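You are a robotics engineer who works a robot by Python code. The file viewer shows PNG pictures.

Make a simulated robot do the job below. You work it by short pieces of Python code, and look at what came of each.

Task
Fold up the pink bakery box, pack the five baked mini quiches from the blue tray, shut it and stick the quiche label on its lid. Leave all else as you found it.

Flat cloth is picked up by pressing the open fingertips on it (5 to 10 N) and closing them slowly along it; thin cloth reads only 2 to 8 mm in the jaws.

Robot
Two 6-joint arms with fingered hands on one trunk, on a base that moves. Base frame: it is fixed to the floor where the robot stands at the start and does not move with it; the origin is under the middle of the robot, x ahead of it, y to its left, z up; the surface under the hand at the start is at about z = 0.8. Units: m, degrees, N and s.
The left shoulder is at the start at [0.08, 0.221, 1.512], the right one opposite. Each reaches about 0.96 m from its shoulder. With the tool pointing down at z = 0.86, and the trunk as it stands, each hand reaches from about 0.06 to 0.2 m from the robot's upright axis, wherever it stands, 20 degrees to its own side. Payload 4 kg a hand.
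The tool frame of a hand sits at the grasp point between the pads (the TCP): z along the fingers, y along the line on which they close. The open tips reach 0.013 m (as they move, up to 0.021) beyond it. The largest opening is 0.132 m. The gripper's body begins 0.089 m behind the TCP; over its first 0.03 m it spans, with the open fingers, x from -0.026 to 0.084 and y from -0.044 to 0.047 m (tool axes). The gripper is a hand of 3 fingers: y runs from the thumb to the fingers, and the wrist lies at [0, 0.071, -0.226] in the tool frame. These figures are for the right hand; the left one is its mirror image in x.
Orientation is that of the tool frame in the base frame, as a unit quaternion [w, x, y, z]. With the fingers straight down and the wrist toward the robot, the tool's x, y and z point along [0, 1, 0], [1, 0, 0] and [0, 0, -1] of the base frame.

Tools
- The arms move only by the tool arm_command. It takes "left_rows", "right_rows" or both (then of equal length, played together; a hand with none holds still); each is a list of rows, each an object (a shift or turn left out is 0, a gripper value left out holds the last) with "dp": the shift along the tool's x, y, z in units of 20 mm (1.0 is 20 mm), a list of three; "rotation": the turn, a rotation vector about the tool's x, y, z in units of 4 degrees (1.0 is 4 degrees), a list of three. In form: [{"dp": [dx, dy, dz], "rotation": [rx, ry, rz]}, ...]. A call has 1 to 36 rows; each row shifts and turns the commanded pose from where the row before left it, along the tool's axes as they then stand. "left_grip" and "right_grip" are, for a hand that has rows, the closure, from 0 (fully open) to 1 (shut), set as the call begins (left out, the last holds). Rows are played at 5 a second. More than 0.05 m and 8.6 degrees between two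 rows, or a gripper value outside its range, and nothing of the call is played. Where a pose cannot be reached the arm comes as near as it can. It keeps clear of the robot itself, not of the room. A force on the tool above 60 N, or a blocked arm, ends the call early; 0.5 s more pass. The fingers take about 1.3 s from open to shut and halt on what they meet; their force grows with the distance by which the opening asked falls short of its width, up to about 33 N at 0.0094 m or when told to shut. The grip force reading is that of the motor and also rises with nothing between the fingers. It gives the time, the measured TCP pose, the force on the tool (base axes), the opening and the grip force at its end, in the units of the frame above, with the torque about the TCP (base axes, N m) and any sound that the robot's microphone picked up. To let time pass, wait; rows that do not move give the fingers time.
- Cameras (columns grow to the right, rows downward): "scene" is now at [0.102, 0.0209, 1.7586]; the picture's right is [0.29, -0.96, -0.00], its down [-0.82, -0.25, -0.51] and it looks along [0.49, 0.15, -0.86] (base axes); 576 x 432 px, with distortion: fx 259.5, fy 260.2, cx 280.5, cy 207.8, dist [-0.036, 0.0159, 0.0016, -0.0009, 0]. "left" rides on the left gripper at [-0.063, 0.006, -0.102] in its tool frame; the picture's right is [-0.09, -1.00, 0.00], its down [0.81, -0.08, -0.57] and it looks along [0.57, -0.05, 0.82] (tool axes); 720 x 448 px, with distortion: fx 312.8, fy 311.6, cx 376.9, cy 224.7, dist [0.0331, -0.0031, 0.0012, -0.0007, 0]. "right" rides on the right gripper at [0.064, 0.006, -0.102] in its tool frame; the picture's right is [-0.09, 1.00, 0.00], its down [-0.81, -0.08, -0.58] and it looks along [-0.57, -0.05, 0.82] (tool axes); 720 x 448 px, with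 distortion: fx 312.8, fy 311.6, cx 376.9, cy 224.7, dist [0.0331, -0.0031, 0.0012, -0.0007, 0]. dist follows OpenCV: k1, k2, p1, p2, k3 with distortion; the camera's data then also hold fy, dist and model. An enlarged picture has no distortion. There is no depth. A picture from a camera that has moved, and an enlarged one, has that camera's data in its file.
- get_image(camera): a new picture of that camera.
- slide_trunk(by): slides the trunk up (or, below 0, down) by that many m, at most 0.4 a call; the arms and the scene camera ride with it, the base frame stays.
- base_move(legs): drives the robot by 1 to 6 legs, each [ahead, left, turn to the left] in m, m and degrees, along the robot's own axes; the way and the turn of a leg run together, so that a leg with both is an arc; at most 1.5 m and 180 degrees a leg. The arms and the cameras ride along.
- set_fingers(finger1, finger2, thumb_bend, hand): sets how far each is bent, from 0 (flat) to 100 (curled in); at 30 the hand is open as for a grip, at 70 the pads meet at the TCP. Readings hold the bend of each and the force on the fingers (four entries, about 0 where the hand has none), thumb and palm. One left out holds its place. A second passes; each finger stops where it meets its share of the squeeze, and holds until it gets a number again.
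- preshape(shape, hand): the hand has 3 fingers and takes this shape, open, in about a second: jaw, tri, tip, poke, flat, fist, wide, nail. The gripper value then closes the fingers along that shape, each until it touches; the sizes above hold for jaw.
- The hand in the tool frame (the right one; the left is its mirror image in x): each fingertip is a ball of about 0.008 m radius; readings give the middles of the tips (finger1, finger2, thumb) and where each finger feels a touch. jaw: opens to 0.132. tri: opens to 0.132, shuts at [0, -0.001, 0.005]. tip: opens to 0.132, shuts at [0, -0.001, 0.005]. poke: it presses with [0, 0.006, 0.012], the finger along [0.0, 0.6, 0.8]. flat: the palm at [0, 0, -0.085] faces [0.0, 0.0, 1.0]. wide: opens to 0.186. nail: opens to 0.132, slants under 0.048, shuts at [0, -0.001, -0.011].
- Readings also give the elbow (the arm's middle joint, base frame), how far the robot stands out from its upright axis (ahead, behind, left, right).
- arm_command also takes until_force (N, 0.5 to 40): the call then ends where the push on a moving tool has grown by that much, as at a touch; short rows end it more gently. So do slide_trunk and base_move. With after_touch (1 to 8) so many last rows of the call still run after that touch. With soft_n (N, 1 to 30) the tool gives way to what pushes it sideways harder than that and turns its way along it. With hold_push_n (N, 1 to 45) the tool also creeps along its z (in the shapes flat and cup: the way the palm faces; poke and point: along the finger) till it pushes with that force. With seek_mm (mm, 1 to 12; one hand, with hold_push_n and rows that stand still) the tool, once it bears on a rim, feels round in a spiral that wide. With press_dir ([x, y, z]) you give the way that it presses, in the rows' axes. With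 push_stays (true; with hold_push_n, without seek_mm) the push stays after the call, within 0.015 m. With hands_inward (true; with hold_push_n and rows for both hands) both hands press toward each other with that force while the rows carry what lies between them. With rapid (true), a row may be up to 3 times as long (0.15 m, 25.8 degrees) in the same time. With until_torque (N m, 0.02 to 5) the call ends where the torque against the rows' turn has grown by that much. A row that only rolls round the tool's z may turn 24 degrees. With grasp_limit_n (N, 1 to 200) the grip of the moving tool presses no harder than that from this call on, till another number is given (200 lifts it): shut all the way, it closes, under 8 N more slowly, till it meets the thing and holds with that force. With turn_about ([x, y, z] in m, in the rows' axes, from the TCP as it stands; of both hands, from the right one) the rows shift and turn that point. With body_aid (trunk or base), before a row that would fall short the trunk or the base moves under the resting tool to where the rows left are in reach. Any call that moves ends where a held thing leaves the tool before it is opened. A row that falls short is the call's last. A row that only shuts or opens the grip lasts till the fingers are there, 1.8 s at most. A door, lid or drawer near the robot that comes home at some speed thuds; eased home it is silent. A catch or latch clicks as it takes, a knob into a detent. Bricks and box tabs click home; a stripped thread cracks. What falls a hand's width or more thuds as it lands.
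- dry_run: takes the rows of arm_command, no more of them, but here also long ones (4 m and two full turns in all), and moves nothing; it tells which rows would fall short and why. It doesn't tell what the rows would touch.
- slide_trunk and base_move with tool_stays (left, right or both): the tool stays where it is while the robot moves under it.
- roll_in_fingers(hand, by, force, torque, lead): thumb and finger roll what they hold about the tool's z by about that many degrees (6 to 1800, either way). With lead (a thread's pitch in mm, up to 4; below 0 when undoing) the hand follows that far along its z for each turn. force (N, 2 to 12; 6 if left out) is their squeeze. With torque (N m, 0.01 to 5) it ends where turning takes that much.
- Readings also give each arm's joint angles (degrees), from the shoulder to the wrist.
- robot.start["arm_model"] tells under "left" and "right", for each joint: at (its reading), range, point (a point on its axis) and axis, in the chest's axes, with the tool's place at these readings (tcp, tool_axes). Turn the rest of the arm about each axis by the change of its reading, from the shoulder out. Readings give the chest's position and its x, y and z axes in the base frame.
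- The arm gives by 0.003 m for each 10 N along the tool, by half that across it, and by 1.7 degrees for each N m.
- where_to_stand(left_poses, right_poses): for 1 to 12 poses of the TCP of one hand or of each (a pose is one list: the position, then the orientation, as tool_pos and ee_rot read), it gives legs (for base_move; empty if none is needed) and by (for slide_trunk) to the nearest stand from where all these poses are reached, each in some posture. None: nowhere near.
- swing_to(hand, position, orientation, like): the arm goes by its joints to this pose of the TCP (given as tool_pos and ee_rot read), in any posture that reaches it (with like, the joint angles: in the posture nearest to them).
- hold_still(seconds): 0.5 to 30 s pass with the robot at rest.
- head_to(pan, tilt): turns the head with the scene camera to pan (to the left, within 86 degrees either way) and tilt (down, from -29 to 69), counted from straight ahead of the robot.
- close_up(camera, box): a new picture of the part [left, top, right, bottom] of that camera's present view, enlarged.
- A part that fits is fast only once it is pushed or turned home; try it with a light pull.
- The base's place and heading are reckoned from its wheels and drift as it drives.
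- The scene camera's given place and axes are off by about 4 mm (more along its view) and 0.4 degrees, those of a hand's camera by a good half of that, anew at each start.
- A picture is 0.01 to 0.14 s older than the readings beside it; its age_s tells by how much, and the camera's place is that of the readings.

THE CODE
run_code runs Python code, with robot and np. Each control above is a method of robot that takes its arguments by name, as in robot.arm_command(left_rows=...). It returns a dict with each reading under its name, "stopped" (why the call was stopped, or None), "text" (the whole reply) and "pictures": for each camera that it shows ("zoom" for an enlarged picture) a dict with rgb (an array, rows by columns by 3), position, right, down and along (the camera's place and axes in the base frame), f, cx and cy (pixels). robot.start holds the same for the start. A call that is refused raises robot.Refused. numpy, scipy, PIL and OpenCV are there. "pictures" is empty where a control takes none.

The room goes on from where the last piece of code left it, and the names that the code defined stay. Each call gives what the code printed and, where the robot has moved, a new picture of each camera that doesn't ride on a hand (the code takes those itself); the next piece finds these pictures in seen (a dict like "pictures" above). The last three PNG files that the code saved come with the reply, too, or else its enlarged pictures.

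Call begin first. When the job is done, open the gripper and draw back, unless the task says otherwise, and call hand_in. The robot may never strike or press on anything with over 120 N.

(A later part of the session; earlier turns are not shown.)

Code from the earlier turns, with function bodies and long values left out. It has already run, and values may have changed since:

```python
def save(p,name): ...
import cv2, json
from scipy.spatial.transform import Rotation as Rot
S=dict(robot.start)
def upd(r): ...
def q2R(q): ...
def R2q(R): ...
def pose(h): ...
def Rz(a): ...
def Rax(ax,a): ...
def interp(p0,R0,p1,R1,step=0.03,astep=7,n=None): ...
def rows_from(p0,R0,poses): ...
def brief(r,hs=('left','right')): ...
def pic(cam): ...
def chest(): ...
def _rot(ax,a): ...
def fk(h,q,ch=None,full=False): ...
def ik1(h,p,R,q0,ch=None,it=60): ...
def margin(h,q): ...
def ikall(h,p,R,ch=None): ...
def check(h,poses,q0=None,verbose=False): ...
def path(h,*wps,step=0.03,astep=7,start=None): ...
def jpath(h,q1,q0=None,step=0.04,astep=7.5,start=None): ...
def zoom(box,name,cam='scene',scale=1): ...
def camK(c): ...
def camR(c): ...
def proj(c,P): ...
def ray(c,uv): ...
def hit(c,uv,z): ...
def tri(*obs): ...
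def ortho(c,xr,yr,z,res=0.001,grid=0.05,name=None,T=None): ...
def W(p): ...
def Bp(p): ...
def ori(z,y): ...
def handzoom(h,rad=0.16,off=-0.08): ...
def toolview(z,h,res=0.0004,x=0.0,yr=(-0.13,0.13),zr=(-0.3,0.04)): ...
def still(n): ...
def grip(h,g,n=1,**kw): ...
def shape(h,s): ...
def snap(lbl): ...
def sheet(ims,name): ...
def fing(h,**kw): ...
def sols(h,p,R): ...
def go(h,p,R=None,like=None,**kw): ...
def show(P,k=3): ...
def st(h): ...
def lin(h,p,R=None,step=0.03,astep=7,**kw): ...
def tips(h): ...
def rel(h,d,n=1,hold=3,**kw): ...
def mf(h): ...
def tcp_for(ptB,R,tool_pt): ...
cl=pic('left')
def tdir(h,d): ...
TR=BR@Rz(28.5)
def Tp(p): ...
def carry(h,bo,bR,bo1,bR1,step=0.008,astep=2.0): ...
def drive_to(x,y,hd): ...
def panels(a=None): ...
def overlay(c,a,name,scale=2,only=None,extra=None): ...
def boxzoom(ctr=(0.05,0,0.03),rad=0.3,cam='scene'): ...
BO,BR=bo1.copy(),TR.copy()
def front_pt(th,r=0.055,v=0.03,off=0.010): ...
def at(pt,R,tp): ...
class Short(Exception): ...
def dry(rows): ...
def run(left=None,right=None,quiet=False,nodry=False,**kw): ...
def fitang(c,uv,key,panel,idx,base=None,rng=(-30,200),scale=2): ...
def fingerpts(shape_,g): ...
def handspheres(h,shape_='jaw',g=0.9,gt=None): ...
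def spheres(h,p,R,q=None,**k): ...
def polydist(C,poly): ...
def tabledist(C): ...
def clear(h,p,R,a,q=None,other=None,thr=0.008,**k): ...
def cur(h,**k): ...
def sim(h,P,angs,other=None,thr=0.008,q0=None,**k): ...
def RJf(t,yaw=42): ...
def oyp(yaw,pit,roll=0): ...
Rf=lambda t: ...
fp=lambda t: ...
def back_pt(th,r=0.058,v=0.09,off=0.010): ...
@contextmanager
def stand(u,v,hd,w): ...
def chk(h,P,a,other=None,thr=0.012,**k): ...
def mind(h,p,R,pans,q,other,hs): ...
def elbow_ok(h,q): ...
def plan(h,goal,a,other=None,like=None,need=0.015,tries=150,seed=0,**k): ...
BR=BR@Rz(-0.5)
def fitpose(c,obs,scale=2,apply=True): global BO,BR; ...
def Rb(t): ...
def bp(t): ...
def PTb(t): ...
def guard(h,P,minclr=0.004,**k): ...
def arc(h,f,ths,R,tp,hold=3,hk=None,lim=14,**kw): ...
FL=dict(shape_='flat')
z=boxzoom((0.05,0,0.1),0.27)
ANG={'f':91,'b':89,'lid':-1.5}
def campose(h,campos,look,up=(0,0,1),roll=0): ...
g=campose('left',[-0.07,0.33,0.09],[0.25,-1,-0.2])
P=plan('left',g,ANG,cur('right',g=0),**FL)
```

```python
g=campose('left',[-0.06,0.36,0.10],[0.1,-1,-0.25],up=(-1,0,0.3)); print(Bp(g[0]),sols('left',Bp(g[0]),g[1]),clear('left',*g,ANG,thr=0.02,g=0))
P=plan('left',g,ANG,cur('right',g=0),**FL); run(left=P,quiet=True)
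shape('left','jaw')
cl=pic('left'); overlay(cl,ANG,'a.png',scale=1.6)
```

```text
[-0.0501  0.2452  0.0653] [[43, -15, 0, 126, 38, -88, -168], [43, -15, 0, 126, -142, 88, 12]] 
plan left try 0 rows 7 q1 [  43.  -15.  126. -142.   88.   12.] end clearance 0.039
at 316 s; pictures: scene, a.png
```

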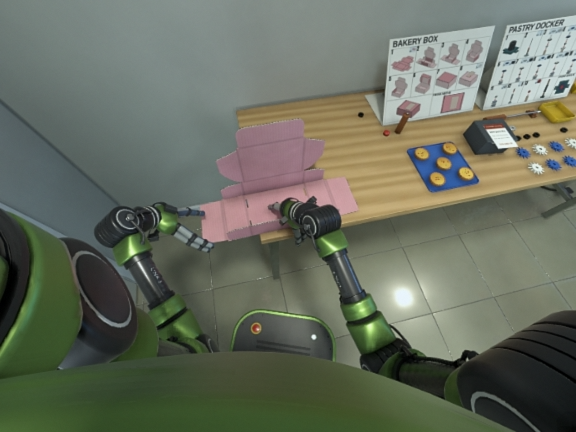

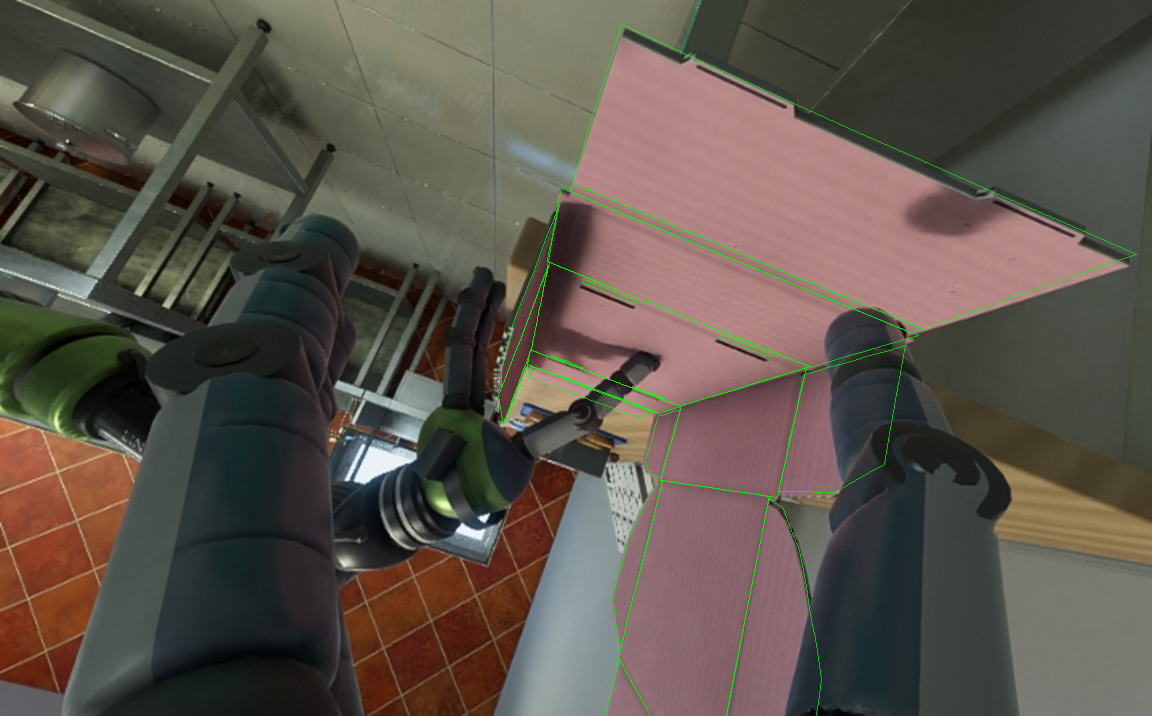

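```python
def vview(c,center,look=None,half=0.1,size=900,up=(0,0,1),a=None,aspect=1.0,extra=None):
    "upright virtual picture from the same camera place, centred on a box point"
    o=np.array(c['position']); al=W(center)-o; dist=np.linalg.norm(al); al/=dist
    rt=np.cross(al,BR@np.array(up,float)); rt/=np.linalg.norm(rt); dn=np.cross(al,rt); f=size/2/(half/dist)
    Wd=int(size*aspect); U,V=np.meshgrid(np.arange(Wd)-Wd/2,np.arange(size)-size/2)
    P=o+al+U[...,None]/f*rt+V[...,None]/f*dn
    uv=np.nan_to_num(proj(c,P),nan=-10).astype(np.float32)
    return dict(rgb=cv2.remap(np.ascontiguousarray(c['rgb']),uv[...,0],uv[...,1],cv2.INTER_CUBIC),position=o,right=rt,down=dn,along=al,f=f,cx=Wd/2,cy=size/2)
def look(cam,center,half=0.07,aspect=1.3,size=800,up=(0,0,1)):
    c=pic(cam); P=W(center); uv=proj(c,P); s=c['f']*half*aspect*1.25/np.linalg.norm(P-c['position'])
    hh,ww=c['rgb'].shape[:2]
    box=[int(max(0,uv[0]-s*1.2)),int(max(0,uv[1]-s*1.1)),int(min(ww,uv[0]+s*1.2)),int(min(hh,uv[1]+s*1.1))]
    z=robot.close_up(camera=cam,box=box)['pictures']['zoom']
    return vview(z,center,half=half,aspect=aspect,size=size,up=up)
v=look('left',[-0.07,0.14,0.035],half=0.06); overlay(v,dict(ANG,f=90),'a.png',scale=1); save(v,'b.png')
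```

```text
at 316 s; pictures: a.png, b.png
```

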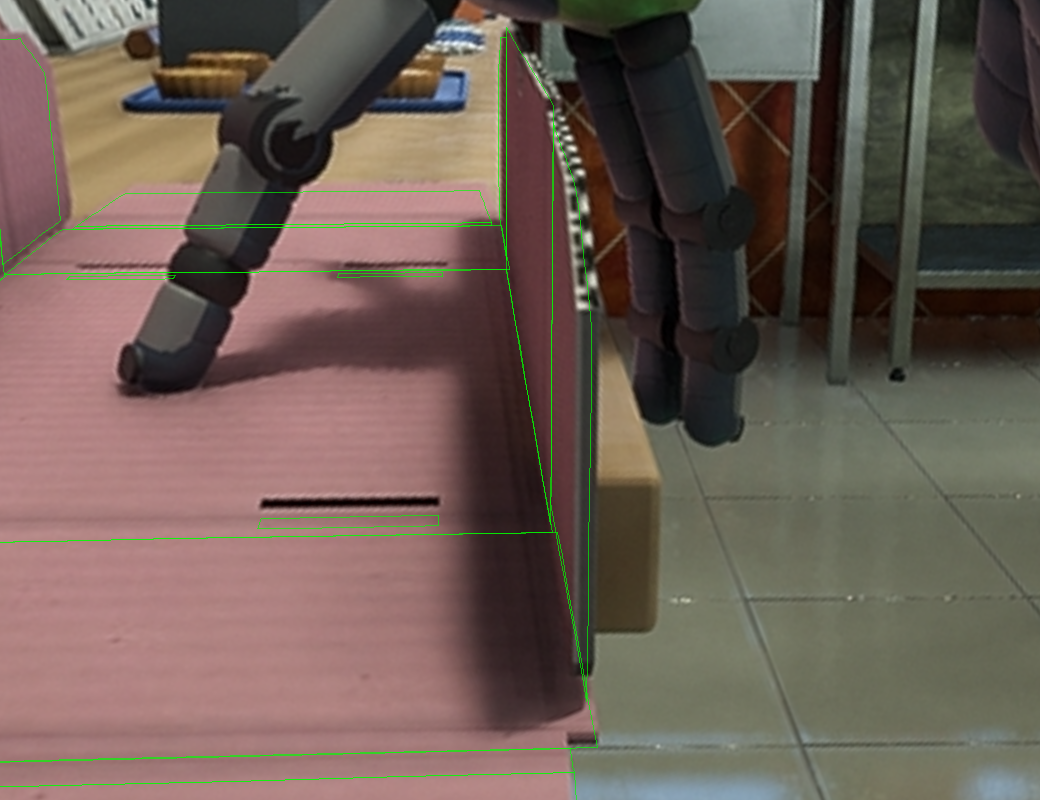

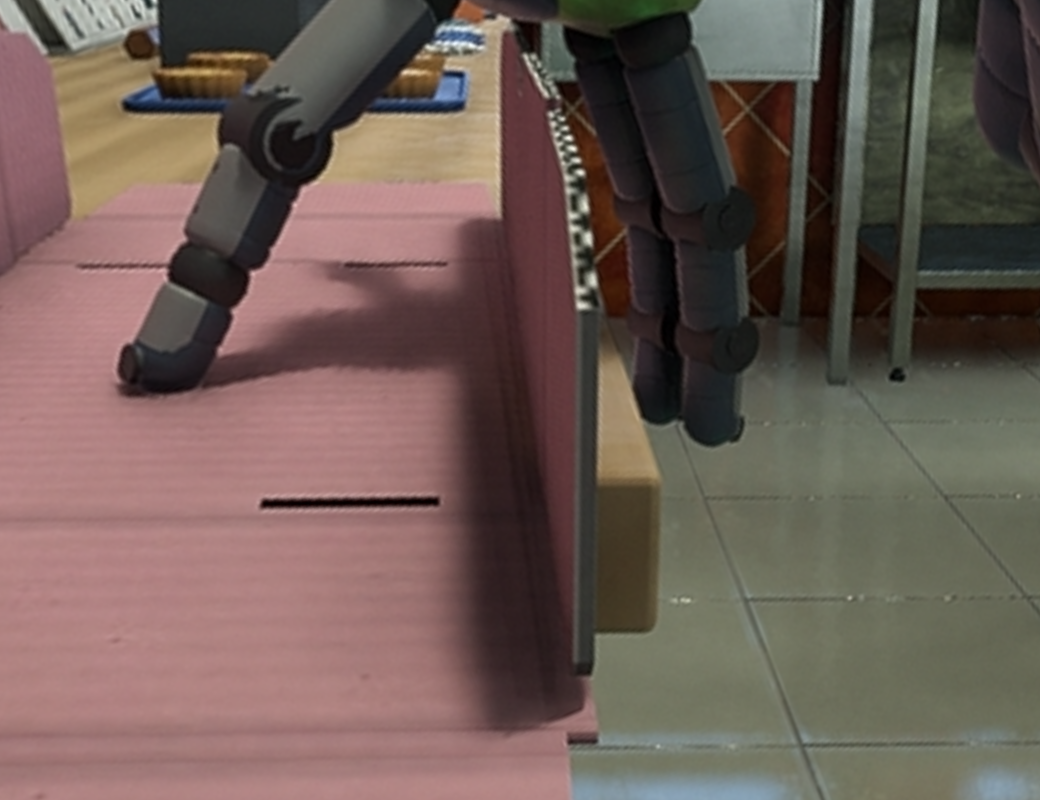

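```python
ANG['f']=90
TH=0.0013
def touchpose(h,R,pt,nrm,use=('tipfin','tipthb'),gap=0.0,**k):
    "TCP so that the chosen tips are centred over pt and just touch the face with outer normal nrm"
    n,c,r=handspheres(h,**k); m=np.array([x in use for x in n]); C=c[m]@(BR.T@R).T; nrm=np.array(nrm,float)
    ctr=C.mean(0); low=((C-ctr)@nrm-r[m]).min()
    return (W(np.array(pt)+nrm*(TH+gap-low)-ctr),R)
def ear(which,phi,r=0.052,w=0.038):
    su=1 if which[1]=='b' else -1; sv=1 if which[2]=='L' else -1; t=np.radians(phi)
    d=np.array([-su*np.sin(t),sv*np.cos(t),0]); n=np.array([su*np.cos(t),sv*np.sin(t),0])
    return np.array([su*0.0765,sv*0.105,w])+r*d,n
def earpath(h,which,R,phis,**k): return [touchpose(h,R(f) if callable(R) else R,*ear(which,f),**k) for f in phis]
phis=[-12,0,20,45,70,90,105,123]
for which,R in(('ebL',oyp(-92,25,-35)),('ebL',oyp(-92,22,0)),('efL',oyp(-85,25,0)),('efL',oyp(-80,28,-25))):
    print(which,BR.T@R[:,1]); P=earpath('left',which,R,phis,g=0.92); ss=ikall('left',*P[0]); print([np.round(s).astype(int).tolist() for s in ss])
    if ss: sim('left',P,[dict(ANG,**{which:max(f,0)}) for f in phis],cur('right',g=0),thr=0.008,q0=ss[-1],g=0.92)
```

```text
ebL [ 0.5611 -0.366   0.7424]
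[]
ebL [-0.0131 -0.3744  0.9272]
[[27, 12, 0, 86, 28, -101, -93], [27, 12, 0, 86, -152, 101, 87]]
0 [0.1076 0.1564 0.036 ] [  27   12   86 -152  101   87]  
1 [0.0981 0.1618 0.036 ] [  28   11   88 -152  102   87]  fin2/ebL:-1 tipfin/ebL:-1 fin1/ebL:2
2 [0.0791 0.166  0.036 ] [  29    8   92 -152  103   86]  tipfin/ebL:-1 fin2/ebL:-0 thb1/iL:2 fin1/ebL:6
3 [0.0538 0.1604 0.036 ] [  28    4   97 -152  104   87]  thb1/iL:-1 tipfin/ebL:-1 fin2/ebL:0 thb1/sL:5 thb0/iL:7 thb1/oL:8
4 [0.0332 0.1424 0.036 ] [  26    1  101 -151  103   89]  thb1/iL:-1 tipfin/ebL:-0 thb1/sL:1 fin2/ebL:1 thb1/oL:3 thb0/iL:7
5 [0.0247 0.1225 0.036 ] [  23   -1  102 -151  102   92]  thb1/oL:-1 tipfin/ebL:0 thb1/sL:1 fin2/ebL:2 thb1/iL:4 thb0/sL:7 thb0/iL:7 thb0/oL:8
6 [0.0224 0.1114 0.036 ] [  21   -1  103 -151  101   94]  thb1/oL:-1 tipfin/ebL:1 fin2/ebL:2 thb0/oL:7
7 [0.0229 0.0971 0.036 ] [  19   -1  102 -152  100   95]  thb1/oL:-1 tipfin/ebL:1 fin2/ebL:2 thb0/oL:7
efL [ 0.0368 -0.421   0.9063]
[[31, -24, 0, 124, 25, -101, -90], [31, -24, 0, 124, -155, 101, 90]]
0 [-0.1081  0.1564  0.0362] [  31  -24  124 -155  101   90]  
1 [-0.0985  0.1619  0.0362] [  32  -23  123 -155  102   90]  tipfin/efL:-0 fin2/efL:-0 fin1/efL:3
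2 [-0.0794  0.1661  0.0362] [  32  -19  121 -155  103   90]  tipfin/efL:-0 fin2/efL:0 fin1/efL:6 thb1/iL:6
3 [-0.054   0.1605  0.0362] [  30  -16  118 -154  103   92]  tipfin/efL:-0 fin2/efL:1 thb1/iL:2 thb1/sL:8
4 [-0.0334  0.1423  0.0362] [  26  -13  115 -155  101   96]  tipfin/efL:0 fin2/efL:1 thb1/iL:2 thb1/sL:4 thb1/oL:5
5 [-0.0249  0.1235  0.0362] [  22  -12  114 -155  100   99]  tipfin/efL:0 fin2/efL:1 thb1/oL:2 thb1/sL:3 thb1/iL:5
6 [-0.0224  0.1124  0.0362] [  20  -11  114 -155   99  101]  tipfin/efL:0 fin2/efL:2 thb1/oL:2
7 [-0.0228  0.0977  0.0362] [  17  -11  114 -155   98  104]  tipfin/efL:1 fin2/efL:1 thb1/oL:2 fin1/efL:8
efL [ 0.4901 -0.3456  0.8002]
[]
at 316 s; pictures: none, as the robot has not moved
```

```python
def push(h,P,hold=3,hk=None,lim=10,**kw):
    p,R0=pose(h); P=interp(p,R0,*P[0],step=0.01,astep=4)+list(P[1:])
    guard(h,P,**(hk or {}))
    r=run(**{h:P+[P[-1]]*hold},quiet=True,until_force=lim,**kw)
    o='right' if h=='left' else 'left'
    print('push F',mf(h) if hold>1 and not r['stopped'] else BR.T@np.array(S[h+'_wrist_force']),'ff',S[h+'_finger forces'],r.get(h+'_touch'),'| other F',np.round(BR.T@np.array(S[o+'_wrist_force']),1))
    if r['stopped']: raise Short(r['stopped'])
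    return r
def earpath(h,which,R,phis,r=0.052,w=0.044,**k): return [touchpose(h,R(f) if callable(R) else R,*ear(which,f,r,w),**k) for f in phis]
def shift(g,d): return (g[0]+BR@np.array(d,float),g[1])
CJ=dict(g=0.92)
RE=oyp(-90,26,6)
grip('left',0.92)
P=earpath('left','ebL',RE,np.linspace(-14,122,24),**CJ)
P0=plan('left',shift(P[0],[0,0.05,0.01]),ANG,cur('right',g=0),**CJ); run(left=P0,quiet=True)
run(left=path('left',P[0]),quiet=True)
push('left',P[:12],hk=CJ); push('left',P[12:],hk=CJ)
v=look('scene',[0.03,0.09,0.04],half=0.09); overlay(v,dict(ANG,ebL=122),'a.png',scale=1)
push('left',earpath('left','ebL',RE,np.linspace(122,65,7),**CJ),hk=CJ)
v=look('scene',[0.03,0.09,0.04],half=0.09); overlay(v,dict(ANG,ebL=90),'b.png',scale=1)
```

```text
plan left try 1 rows 11 q1 [  32.   12.   92. -155.  103.   81.] end clearance 0.018
push F [ 2.3173  1.1151 -0.08  ] ff [2.1, 0.0, 0.0, 0.0, 0.1, 0.0] [[-0.0161, 0.0109, 0.014], None, None] | other F [-1.1  0.2 18. ]
push F [-0.3001  0.9519  0.04  ] ff [0.0, 0.8, 0.0, 0.0, 0.1, 0.0] [None, [0.0162, 0.013, 0.0158], None] | other F [ 0.9  0.2 17. ]
push F [ 0.0952  0.6332 -0.33  ] ff [0.0, 0.1, 0.0, 0.1, 0.1, 0.0] None | other F [ 0.5 -0.7 16.8]
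at 333 s; pictures: scene, a.png, b.png
```

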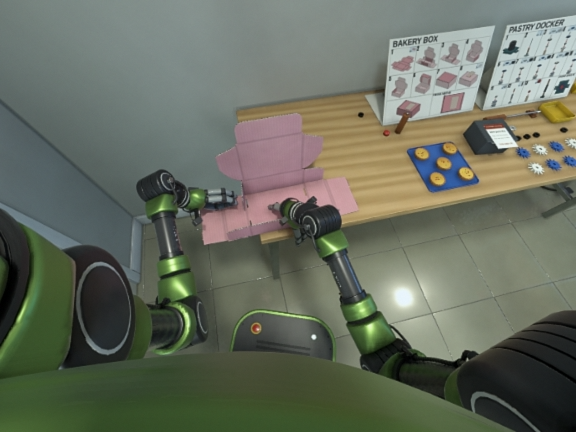

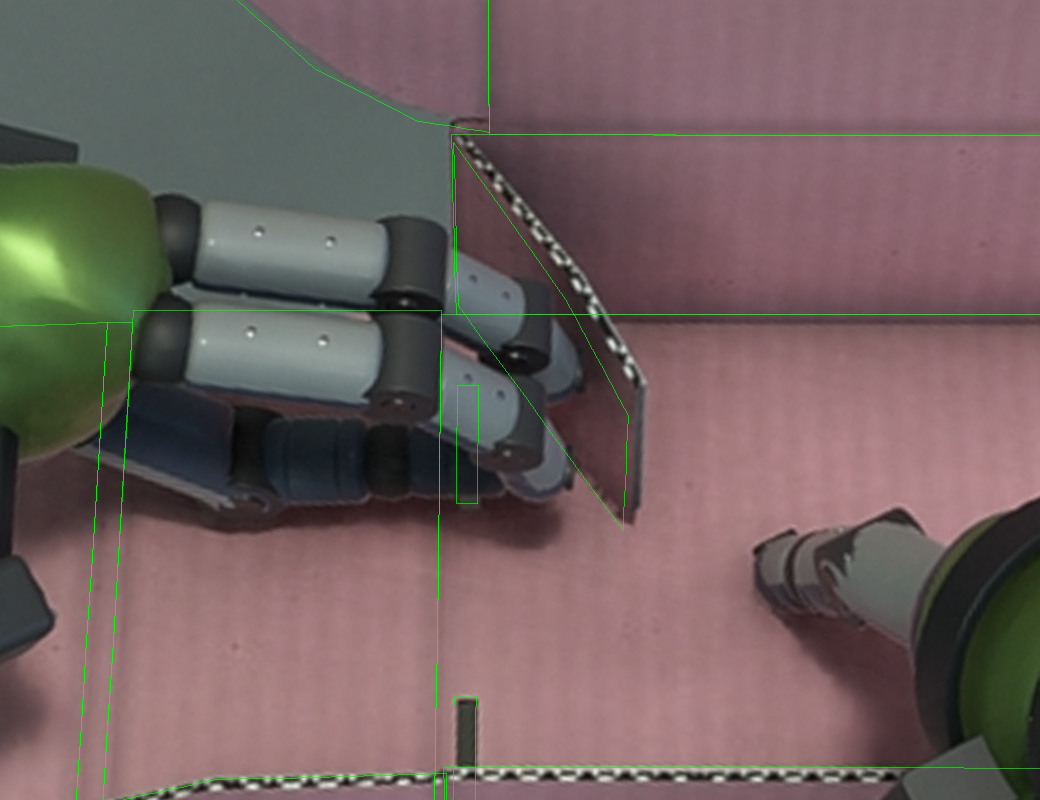

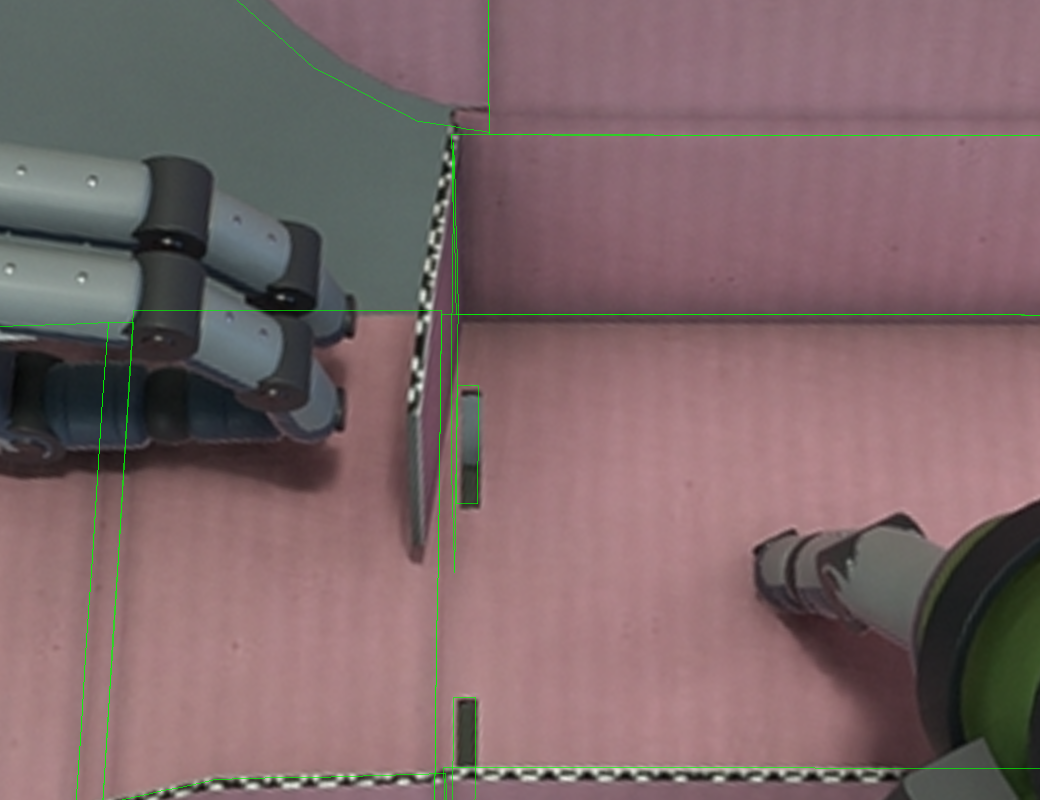

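```python
z=boxzoom((0.05,0,0.1),0.24); overlay(z,dict(ANG,b=85,ebL=83),'a.png')
upd(robot.hold_still(seconds=30))
z2=boxzoom((0.05,0,0.1),0.24); overlay(z2,dict(ANG,b=85,ebL=83),'b.png')
```

```text
at 363 s; pictures: scene, a.png, b.png
```

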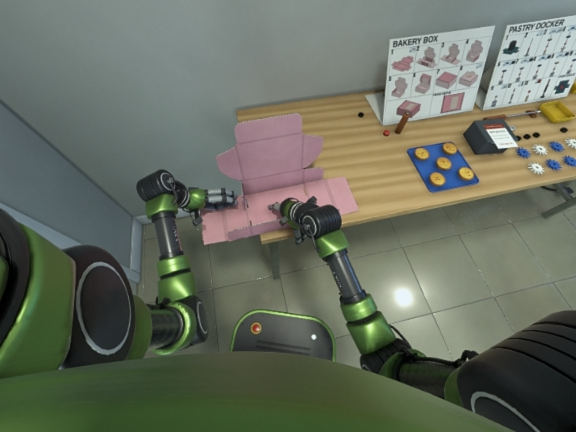

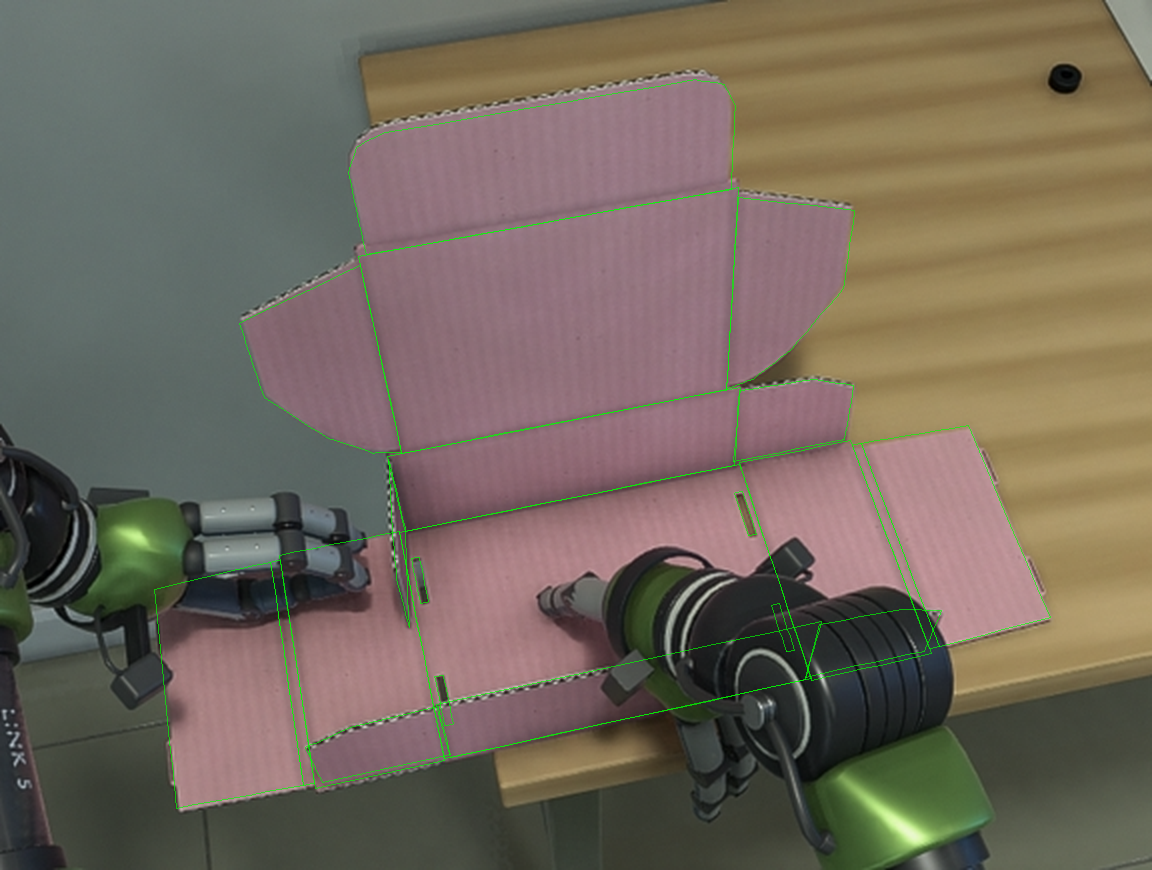

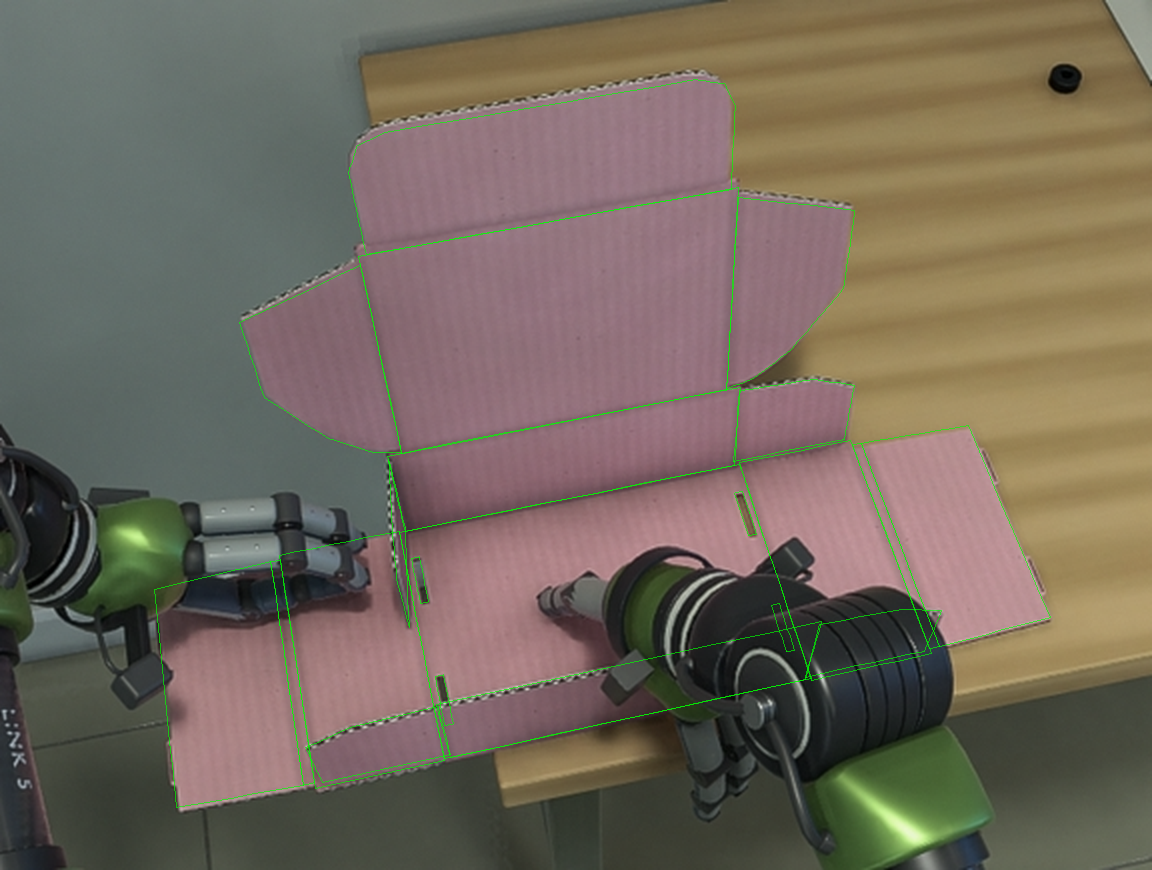

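```python
ANG.update(b=85,lid=-2,ebL=83)
push('left',earpath('left','ebL',RE,np.linspace(70,129,11),**CJ),hk=CJ)
push('left',earpath('left','ebL',RE,np.linspace(129,68,7),**CJ),hk=CJ)
ANG['ebL']=90
v=look('scene',[0.0,0.09,0.04],half=0.1); overlay(v,ANG,'a.png',scale=1)
RE2=oyp(-88,24,6)
P=earpath('left','efL',RE2,np.linspace(-14,128,25),**CJ)
p,R=pose('left')
P0=path('left',(W([0.02,0.215,0.05]),RE),shift(P[0],[0.03,0.06,0.005]),shift(P[0],[0,0.05,0]),P[0]); print(chk('left',P0,ANG,cur('right',g=0),thr=0.005,**CJ))
print(dry({'left':rows_from(*pose('left'),P0+P[::2])}))
```

```text
push F [-0.1923  0.5867 -0.11  ] ff [0.0, 0.7, 0.2, 0.0, 0.0, 0.0] [None, [0.0157, 0.011, 0.0153], None] | other F [-0.1 -0.5 18.2]
push F [0.1449 0.0332 0.08  ] ff [0.1, 0.1, 0.0, 0.0, 0.1, 0.0] None | other F [-0.5 -0.6 16.9]
([], array([  31.2786,  -23.8504,    0.    ,  124.2553, -153.2963,   99.1712,   82.9551]))
left hand would fall short: row 11 (row 11: the arm would meet the robot's body; short by 0.014 m and 0.0 degrees; another posture of the arm reaches the last pose; with body_aid the robot looks for a place from which the rows are in reach)
left fingertips at the last pose, as now bent (base frame): [[0.467, 0.808, 0.85], [0.491, 0.81, 0.852], [0.48, 0.822, 0.827]]
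at 370 s; pictures: scene, a.png
```

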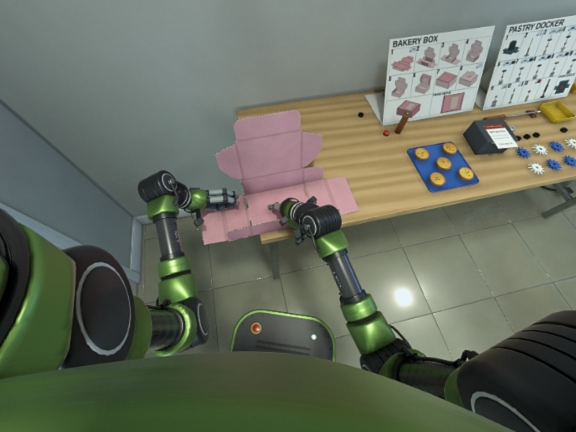

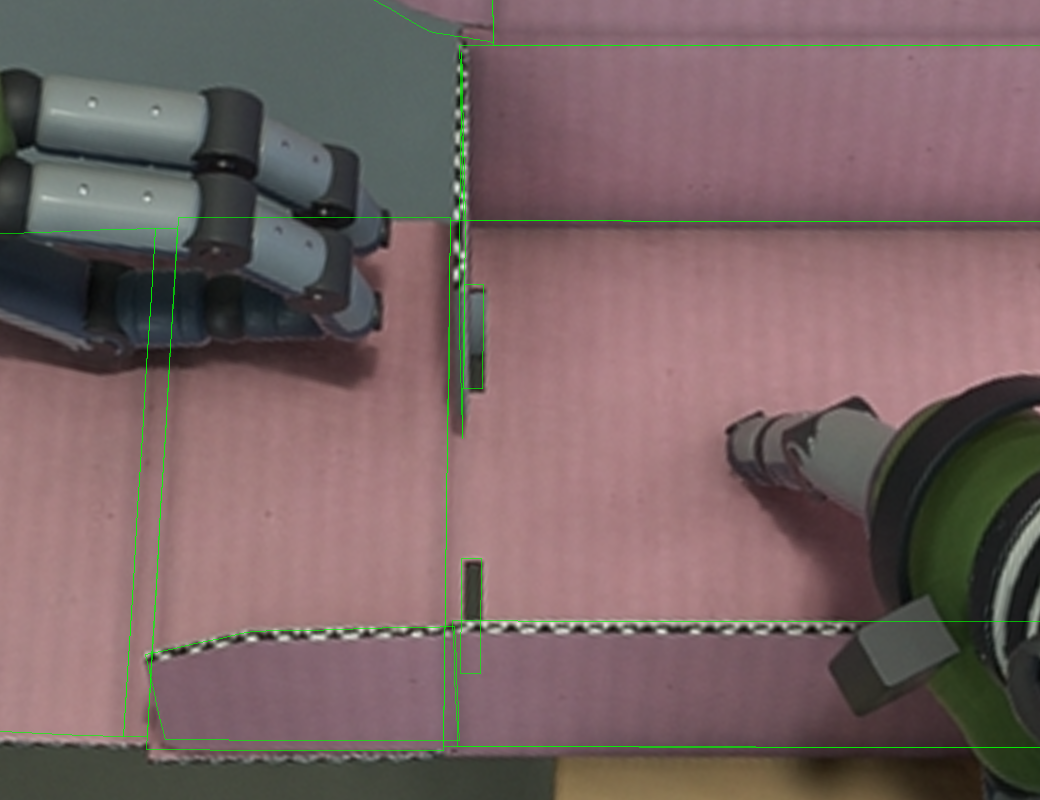

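```python
for RE2 in (oyp(-96,22,6),oyp(-94,16,10),oyp(-100,20,15)):
    P=earpath('left','efL',RE2,np.linspace(-8,128,25),w=0.048,**CJ)
    P0=path('left',(W([0.02,0.205,0.055]),RE),shift(P[0],[0.03,0.045,0.005]),shift(P[0],[0,0.04,0]),P[0]); print(chk('left',P0,ANG,cur('right',g=0),thr=0.004,**CJ))
    t=dry({'left':rows_from(*pose('left'),P0+P[::2])}); print(t[:200])
    if 'fall short' not in t: break
sim('left',P[::4],[dict(ANG,efL=max(f,0)) for f in np.linspace(-8,128,25)[::4]],cur('right',g=0),thr=0.006,**CJ);
```

```text
([], array([  31.9163,  -18.7026,    0.    ,  120.1914, -151.0489,  104.3005,   76.3696]))
every row is in reach
left fingertips at the last pose, as now bent (base frame): [[0.465, 0.809, 0.854], [0.489, 0.808, 0.856], [0.48, 0.82, 0.831]]
0 [-0.102   0.1585  0.046 ] [  32  -19  120 -151  104   76]  
1 [-0.0827  0.1653  0.046 ] [  33  -15  118 -151  105   76]  tipfin/efL:-0 fin2/efL:0
2 [-0.0605  0.1636  0.046 ] [  31  -12  115 -151  105   77]  tipfin/efL:-0 fin2/efL:1
3 [-0.0399  0.1519  0.046 ] [  29   -9  112 -151  104   80]  tipfin/efL:0 fin2/efL:1
4 [-0.026   0.1314  0.046 ] [  25   -7  110 -151  102   83]  tipfin/efL:0 fin2/efL:2
5 [-0.0218  0.1093  0.046 ] [  21   -7  110 -151  100   87]  tipfin/efL:0 fin2/efL:2
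6 [-0.0235  0.092   0.046 ] [  18   -7  110 -151   99   89]  tipfin/efL:1 fin2/efL:2
at 370 s; pictures: scene
```

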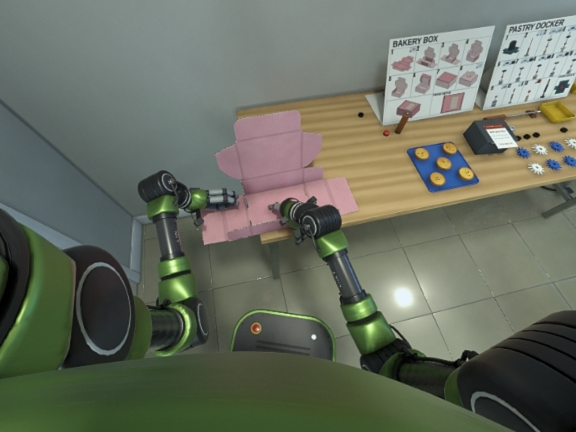

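```python
run(left=P0,quiet=True)
push('left',P[:13],hk=CJ); push('left',P[13:],hk=CJ)
push('left',earpath('left','efL',RE2,np.linspace(128,68,7),w=0.048,**CJ),hk=CJ)
ANG['efL']=90
v=look('scene',[0.0,0.09,0.04],half=0.1); overlay(v,ANG,'a.png',scale=1)
```

```text
push F [-7.1951  6.3306  1.27  ] ff [0.0, 8.2, 0.1, 0.0, 0.6, 0.1] [None, [0.0154, 0.0104, 0.0143], [0.005, -0.0149, 0.0151]] | other F [ 4.8 -1.7 16.3]
push F [-2.9241  3.3674 -0.3   ] ff [0.0, 2.7, 0.1, 0.1, 0.1, 0.1] [None, [0.0162, 0.0179, 0.0171], None] | other F [ 1.4 -1.4  7.9]
Traceback (most recent call last):
  File "code74", line 3, in <module>
    push('left',P[:13],hk=CJ); push('left',P[13:],hk=CJ)
                               ~~~~^^^^^^^^^^^^^^^^^^^^^
  File "code70", line 8, in push
    if r['stopped']: raise Short(r['stopped'])
                     ^^^^^^^^^^^^^^^^^^^^^^^^^
Short: stopped in row 5 (left hand): the force on the tool changed by as much as was asked; the commanded pose now lies on the row's line, as far along as the tool got
at 378 s; pictures: scene
```

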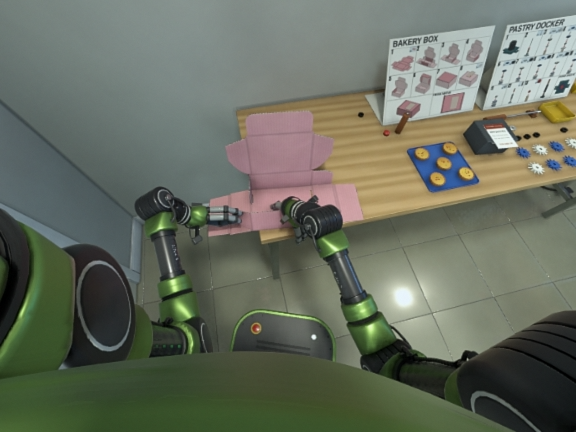

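```python
st('left'); st('right')
v=look('scene',[-0.02,0.06,0.03],half=0.11); overlay(v,ANG,'a.png',scale=1); save(v,'b.png')
cl=pic('left'); save(vview(cl,[-0.04,0.1,0.03],half=0.08,aspect=1.3,size=800),'c.png')
```

```text
left B [-0.0281  0.1431  0.0452] z [-0.0974 -0.922  -0.3748] y [-0.1404 -0.3601  0.9223] F [-2.9241  3.3674 -0.3   ] w 0.0097 J [27.5, -8.6, 0.0, 111.9, -150.8, 103.7, 81.2] ff [0.0, 2.7, 0.1, 0.1, 0.1, 0.1]
right B [-0.0552 -0.0108 -0.0003] z [ 0.2094  0.1206 -0.9704] y [-0.8636 -0.4426 -0.2413] F [ 1.4477 -1.3799  7.9   ] w 0.1311 J [-29.9, -6.2, 0.0, 110.6, -160.7, 53.4, -22.4] ff [0.1, 0.0, 0.0, 0.1, 6.8, 0.1]
at 378 s; pictures: a.png, b.png, c.png
```

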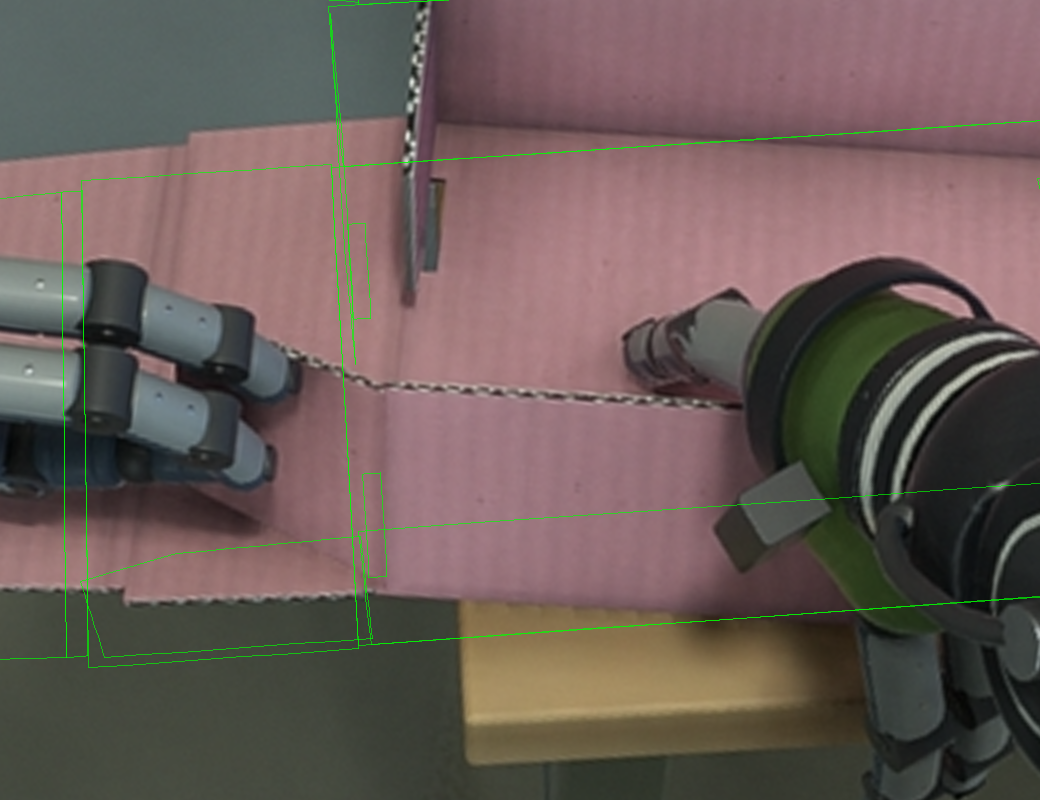

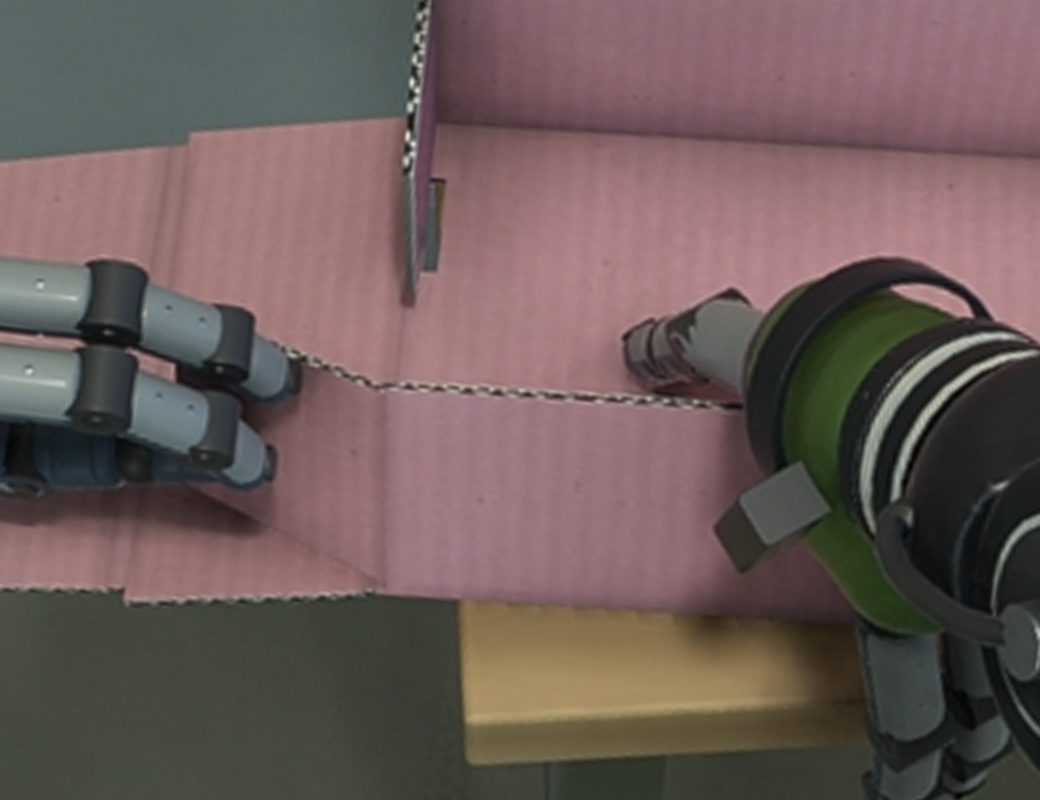

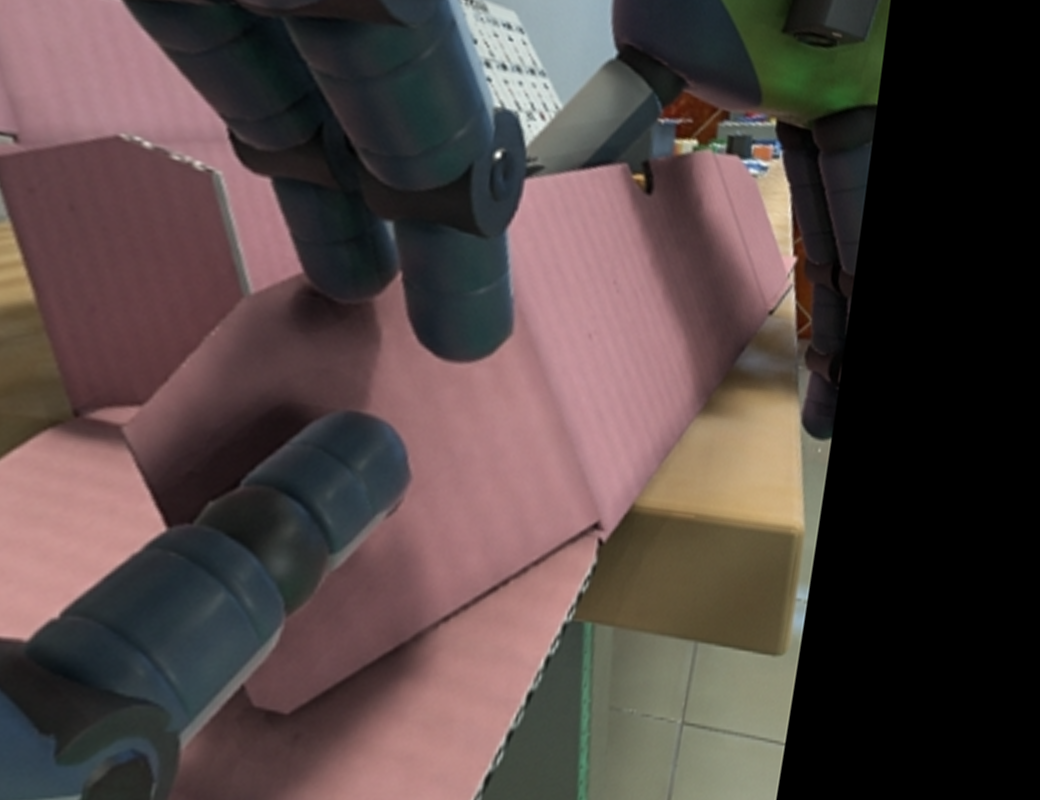

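```python
p,R=pose('left')
run(left=path('left',(p+BR@np.array([-0.03,0.03,0.005]),None),(p+BR@np.array([-0.05,0.09,0.02]),None),step=0.01),quiet=True); st('left')
z=boxzoom((0.02,0,0.04),0.2); overlay(z,ANG,'a.png')
cl=pic('left'); save(vview(cl,[-0.04,0.1,0.03],half=0.08,aspect=1.3,size=800),'c.png')
```

```text
left B [-0.0782  0.2336  0.0646] z [-0.0931 -0.9225 -0.3745] y [-0.1481 -0.3592  0.9215] F [-0.1111 -0.0875  0.    ] w 0.0111 J [46.0, -12.2, 0.0, 118.5, -150.9, 114.6, 66.1] ff [0.1, 0.0, 0.1, 0.0, 0.0, 0.0]
at 381 s; pictures: scene, a.png, c.png
```

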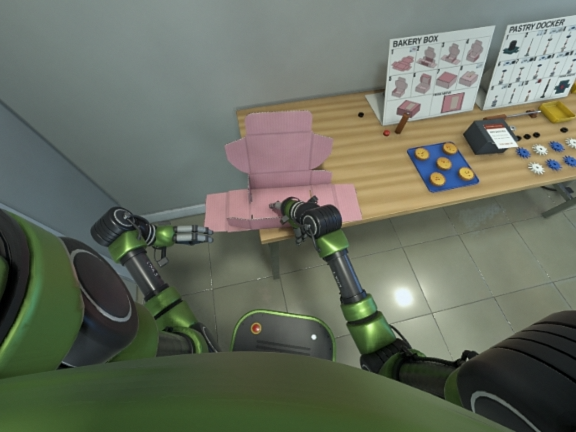

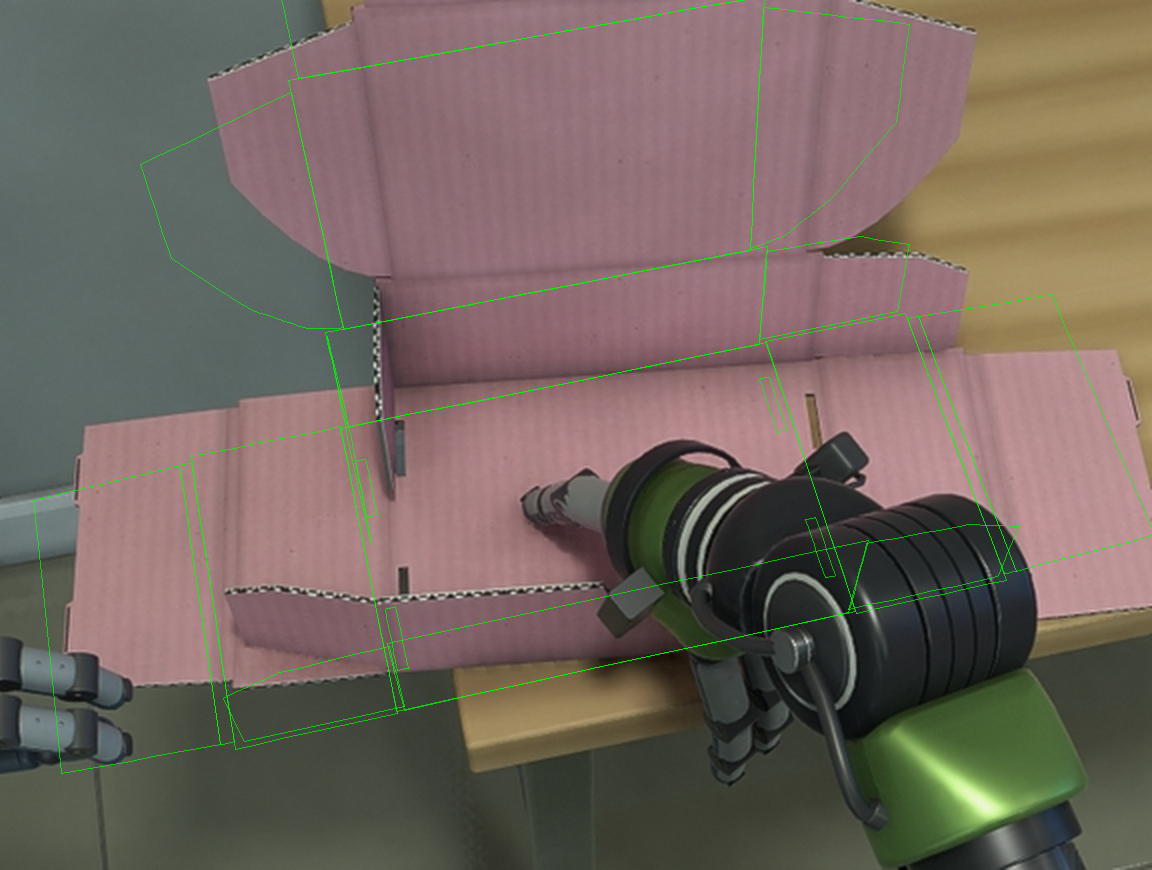

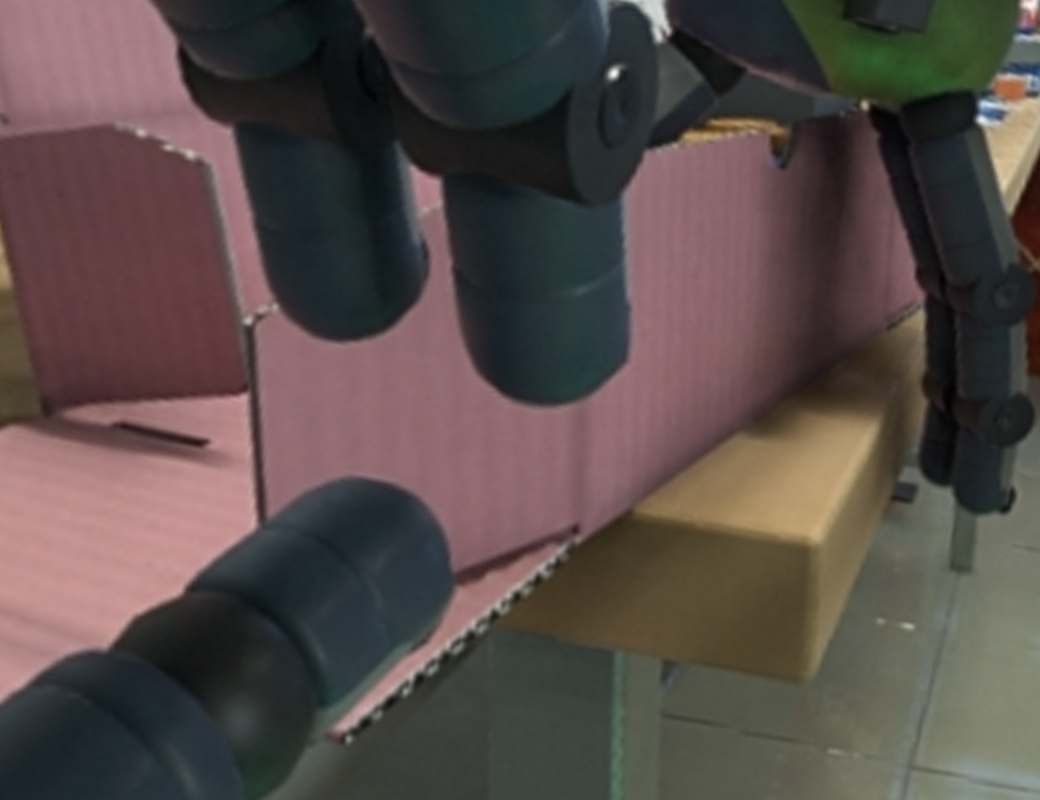

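```python
fitpose(z,[((400,448),(0.041,0.1025,0.002)),((403,568),(-0.025,0.1025,0.002)),((810,395),(0.057,-0.1025,0.002)),((1117,351),(0.0715,-0.26,0.002)),((85,427),(0.0715,0.26,0.001))])
print(fitang(z,(382,600),'f','f',2), fitang(z,(377,278),'b','b',2), fitang(z,(227,593),'efL','efL',2,base={'f':92}))
print(Tp(BO),np.degrees(Rot.from_matrix(TR.T@BR).as_rotvec()))
ANG.update(f=92,efL=14,b=83)
overlay(z,ANG,'a.png'); st('right'); print(tips('right'))
```

```text
shift [ 0.0008 -0.0125 -8.7358] resid [ 0.7  3.2  1.6  3.7  1.8 -0.3  0.5 -2.  -4.7 -5.8]
(np.float64(1.1819125554521073), np.float64(92.0)) (np.float64(0.5048289025555314), np.float64(76.5)) (np.float64(0.4668185073266501), np.float64(15.0))
[ 0.1032 -0.0936  0.    ] [ 0.      0.     -7.6787]
right B [-0.0576 -0.0063 -0.0027] z [ 0.1787  0.145  -0.9732] y [-0.7865 -0.5732 -0.2298] F [ 0.3482 -1.3888  2.9   ] w 0.1316 J [-30.0, -6.0, 0.0, 110.2, -160.9, 54.0, -22.5] ff [0.1, 0.0, 0.1, 0.1, 3.5, 0.0]
[[-0.1074 -0.0576 -0.0246]
 [-0.1216 -0.0387 -0.0243]
 [ 0.0021  0.0367  0.0104]]
at 381 s; pictures: a.png
```

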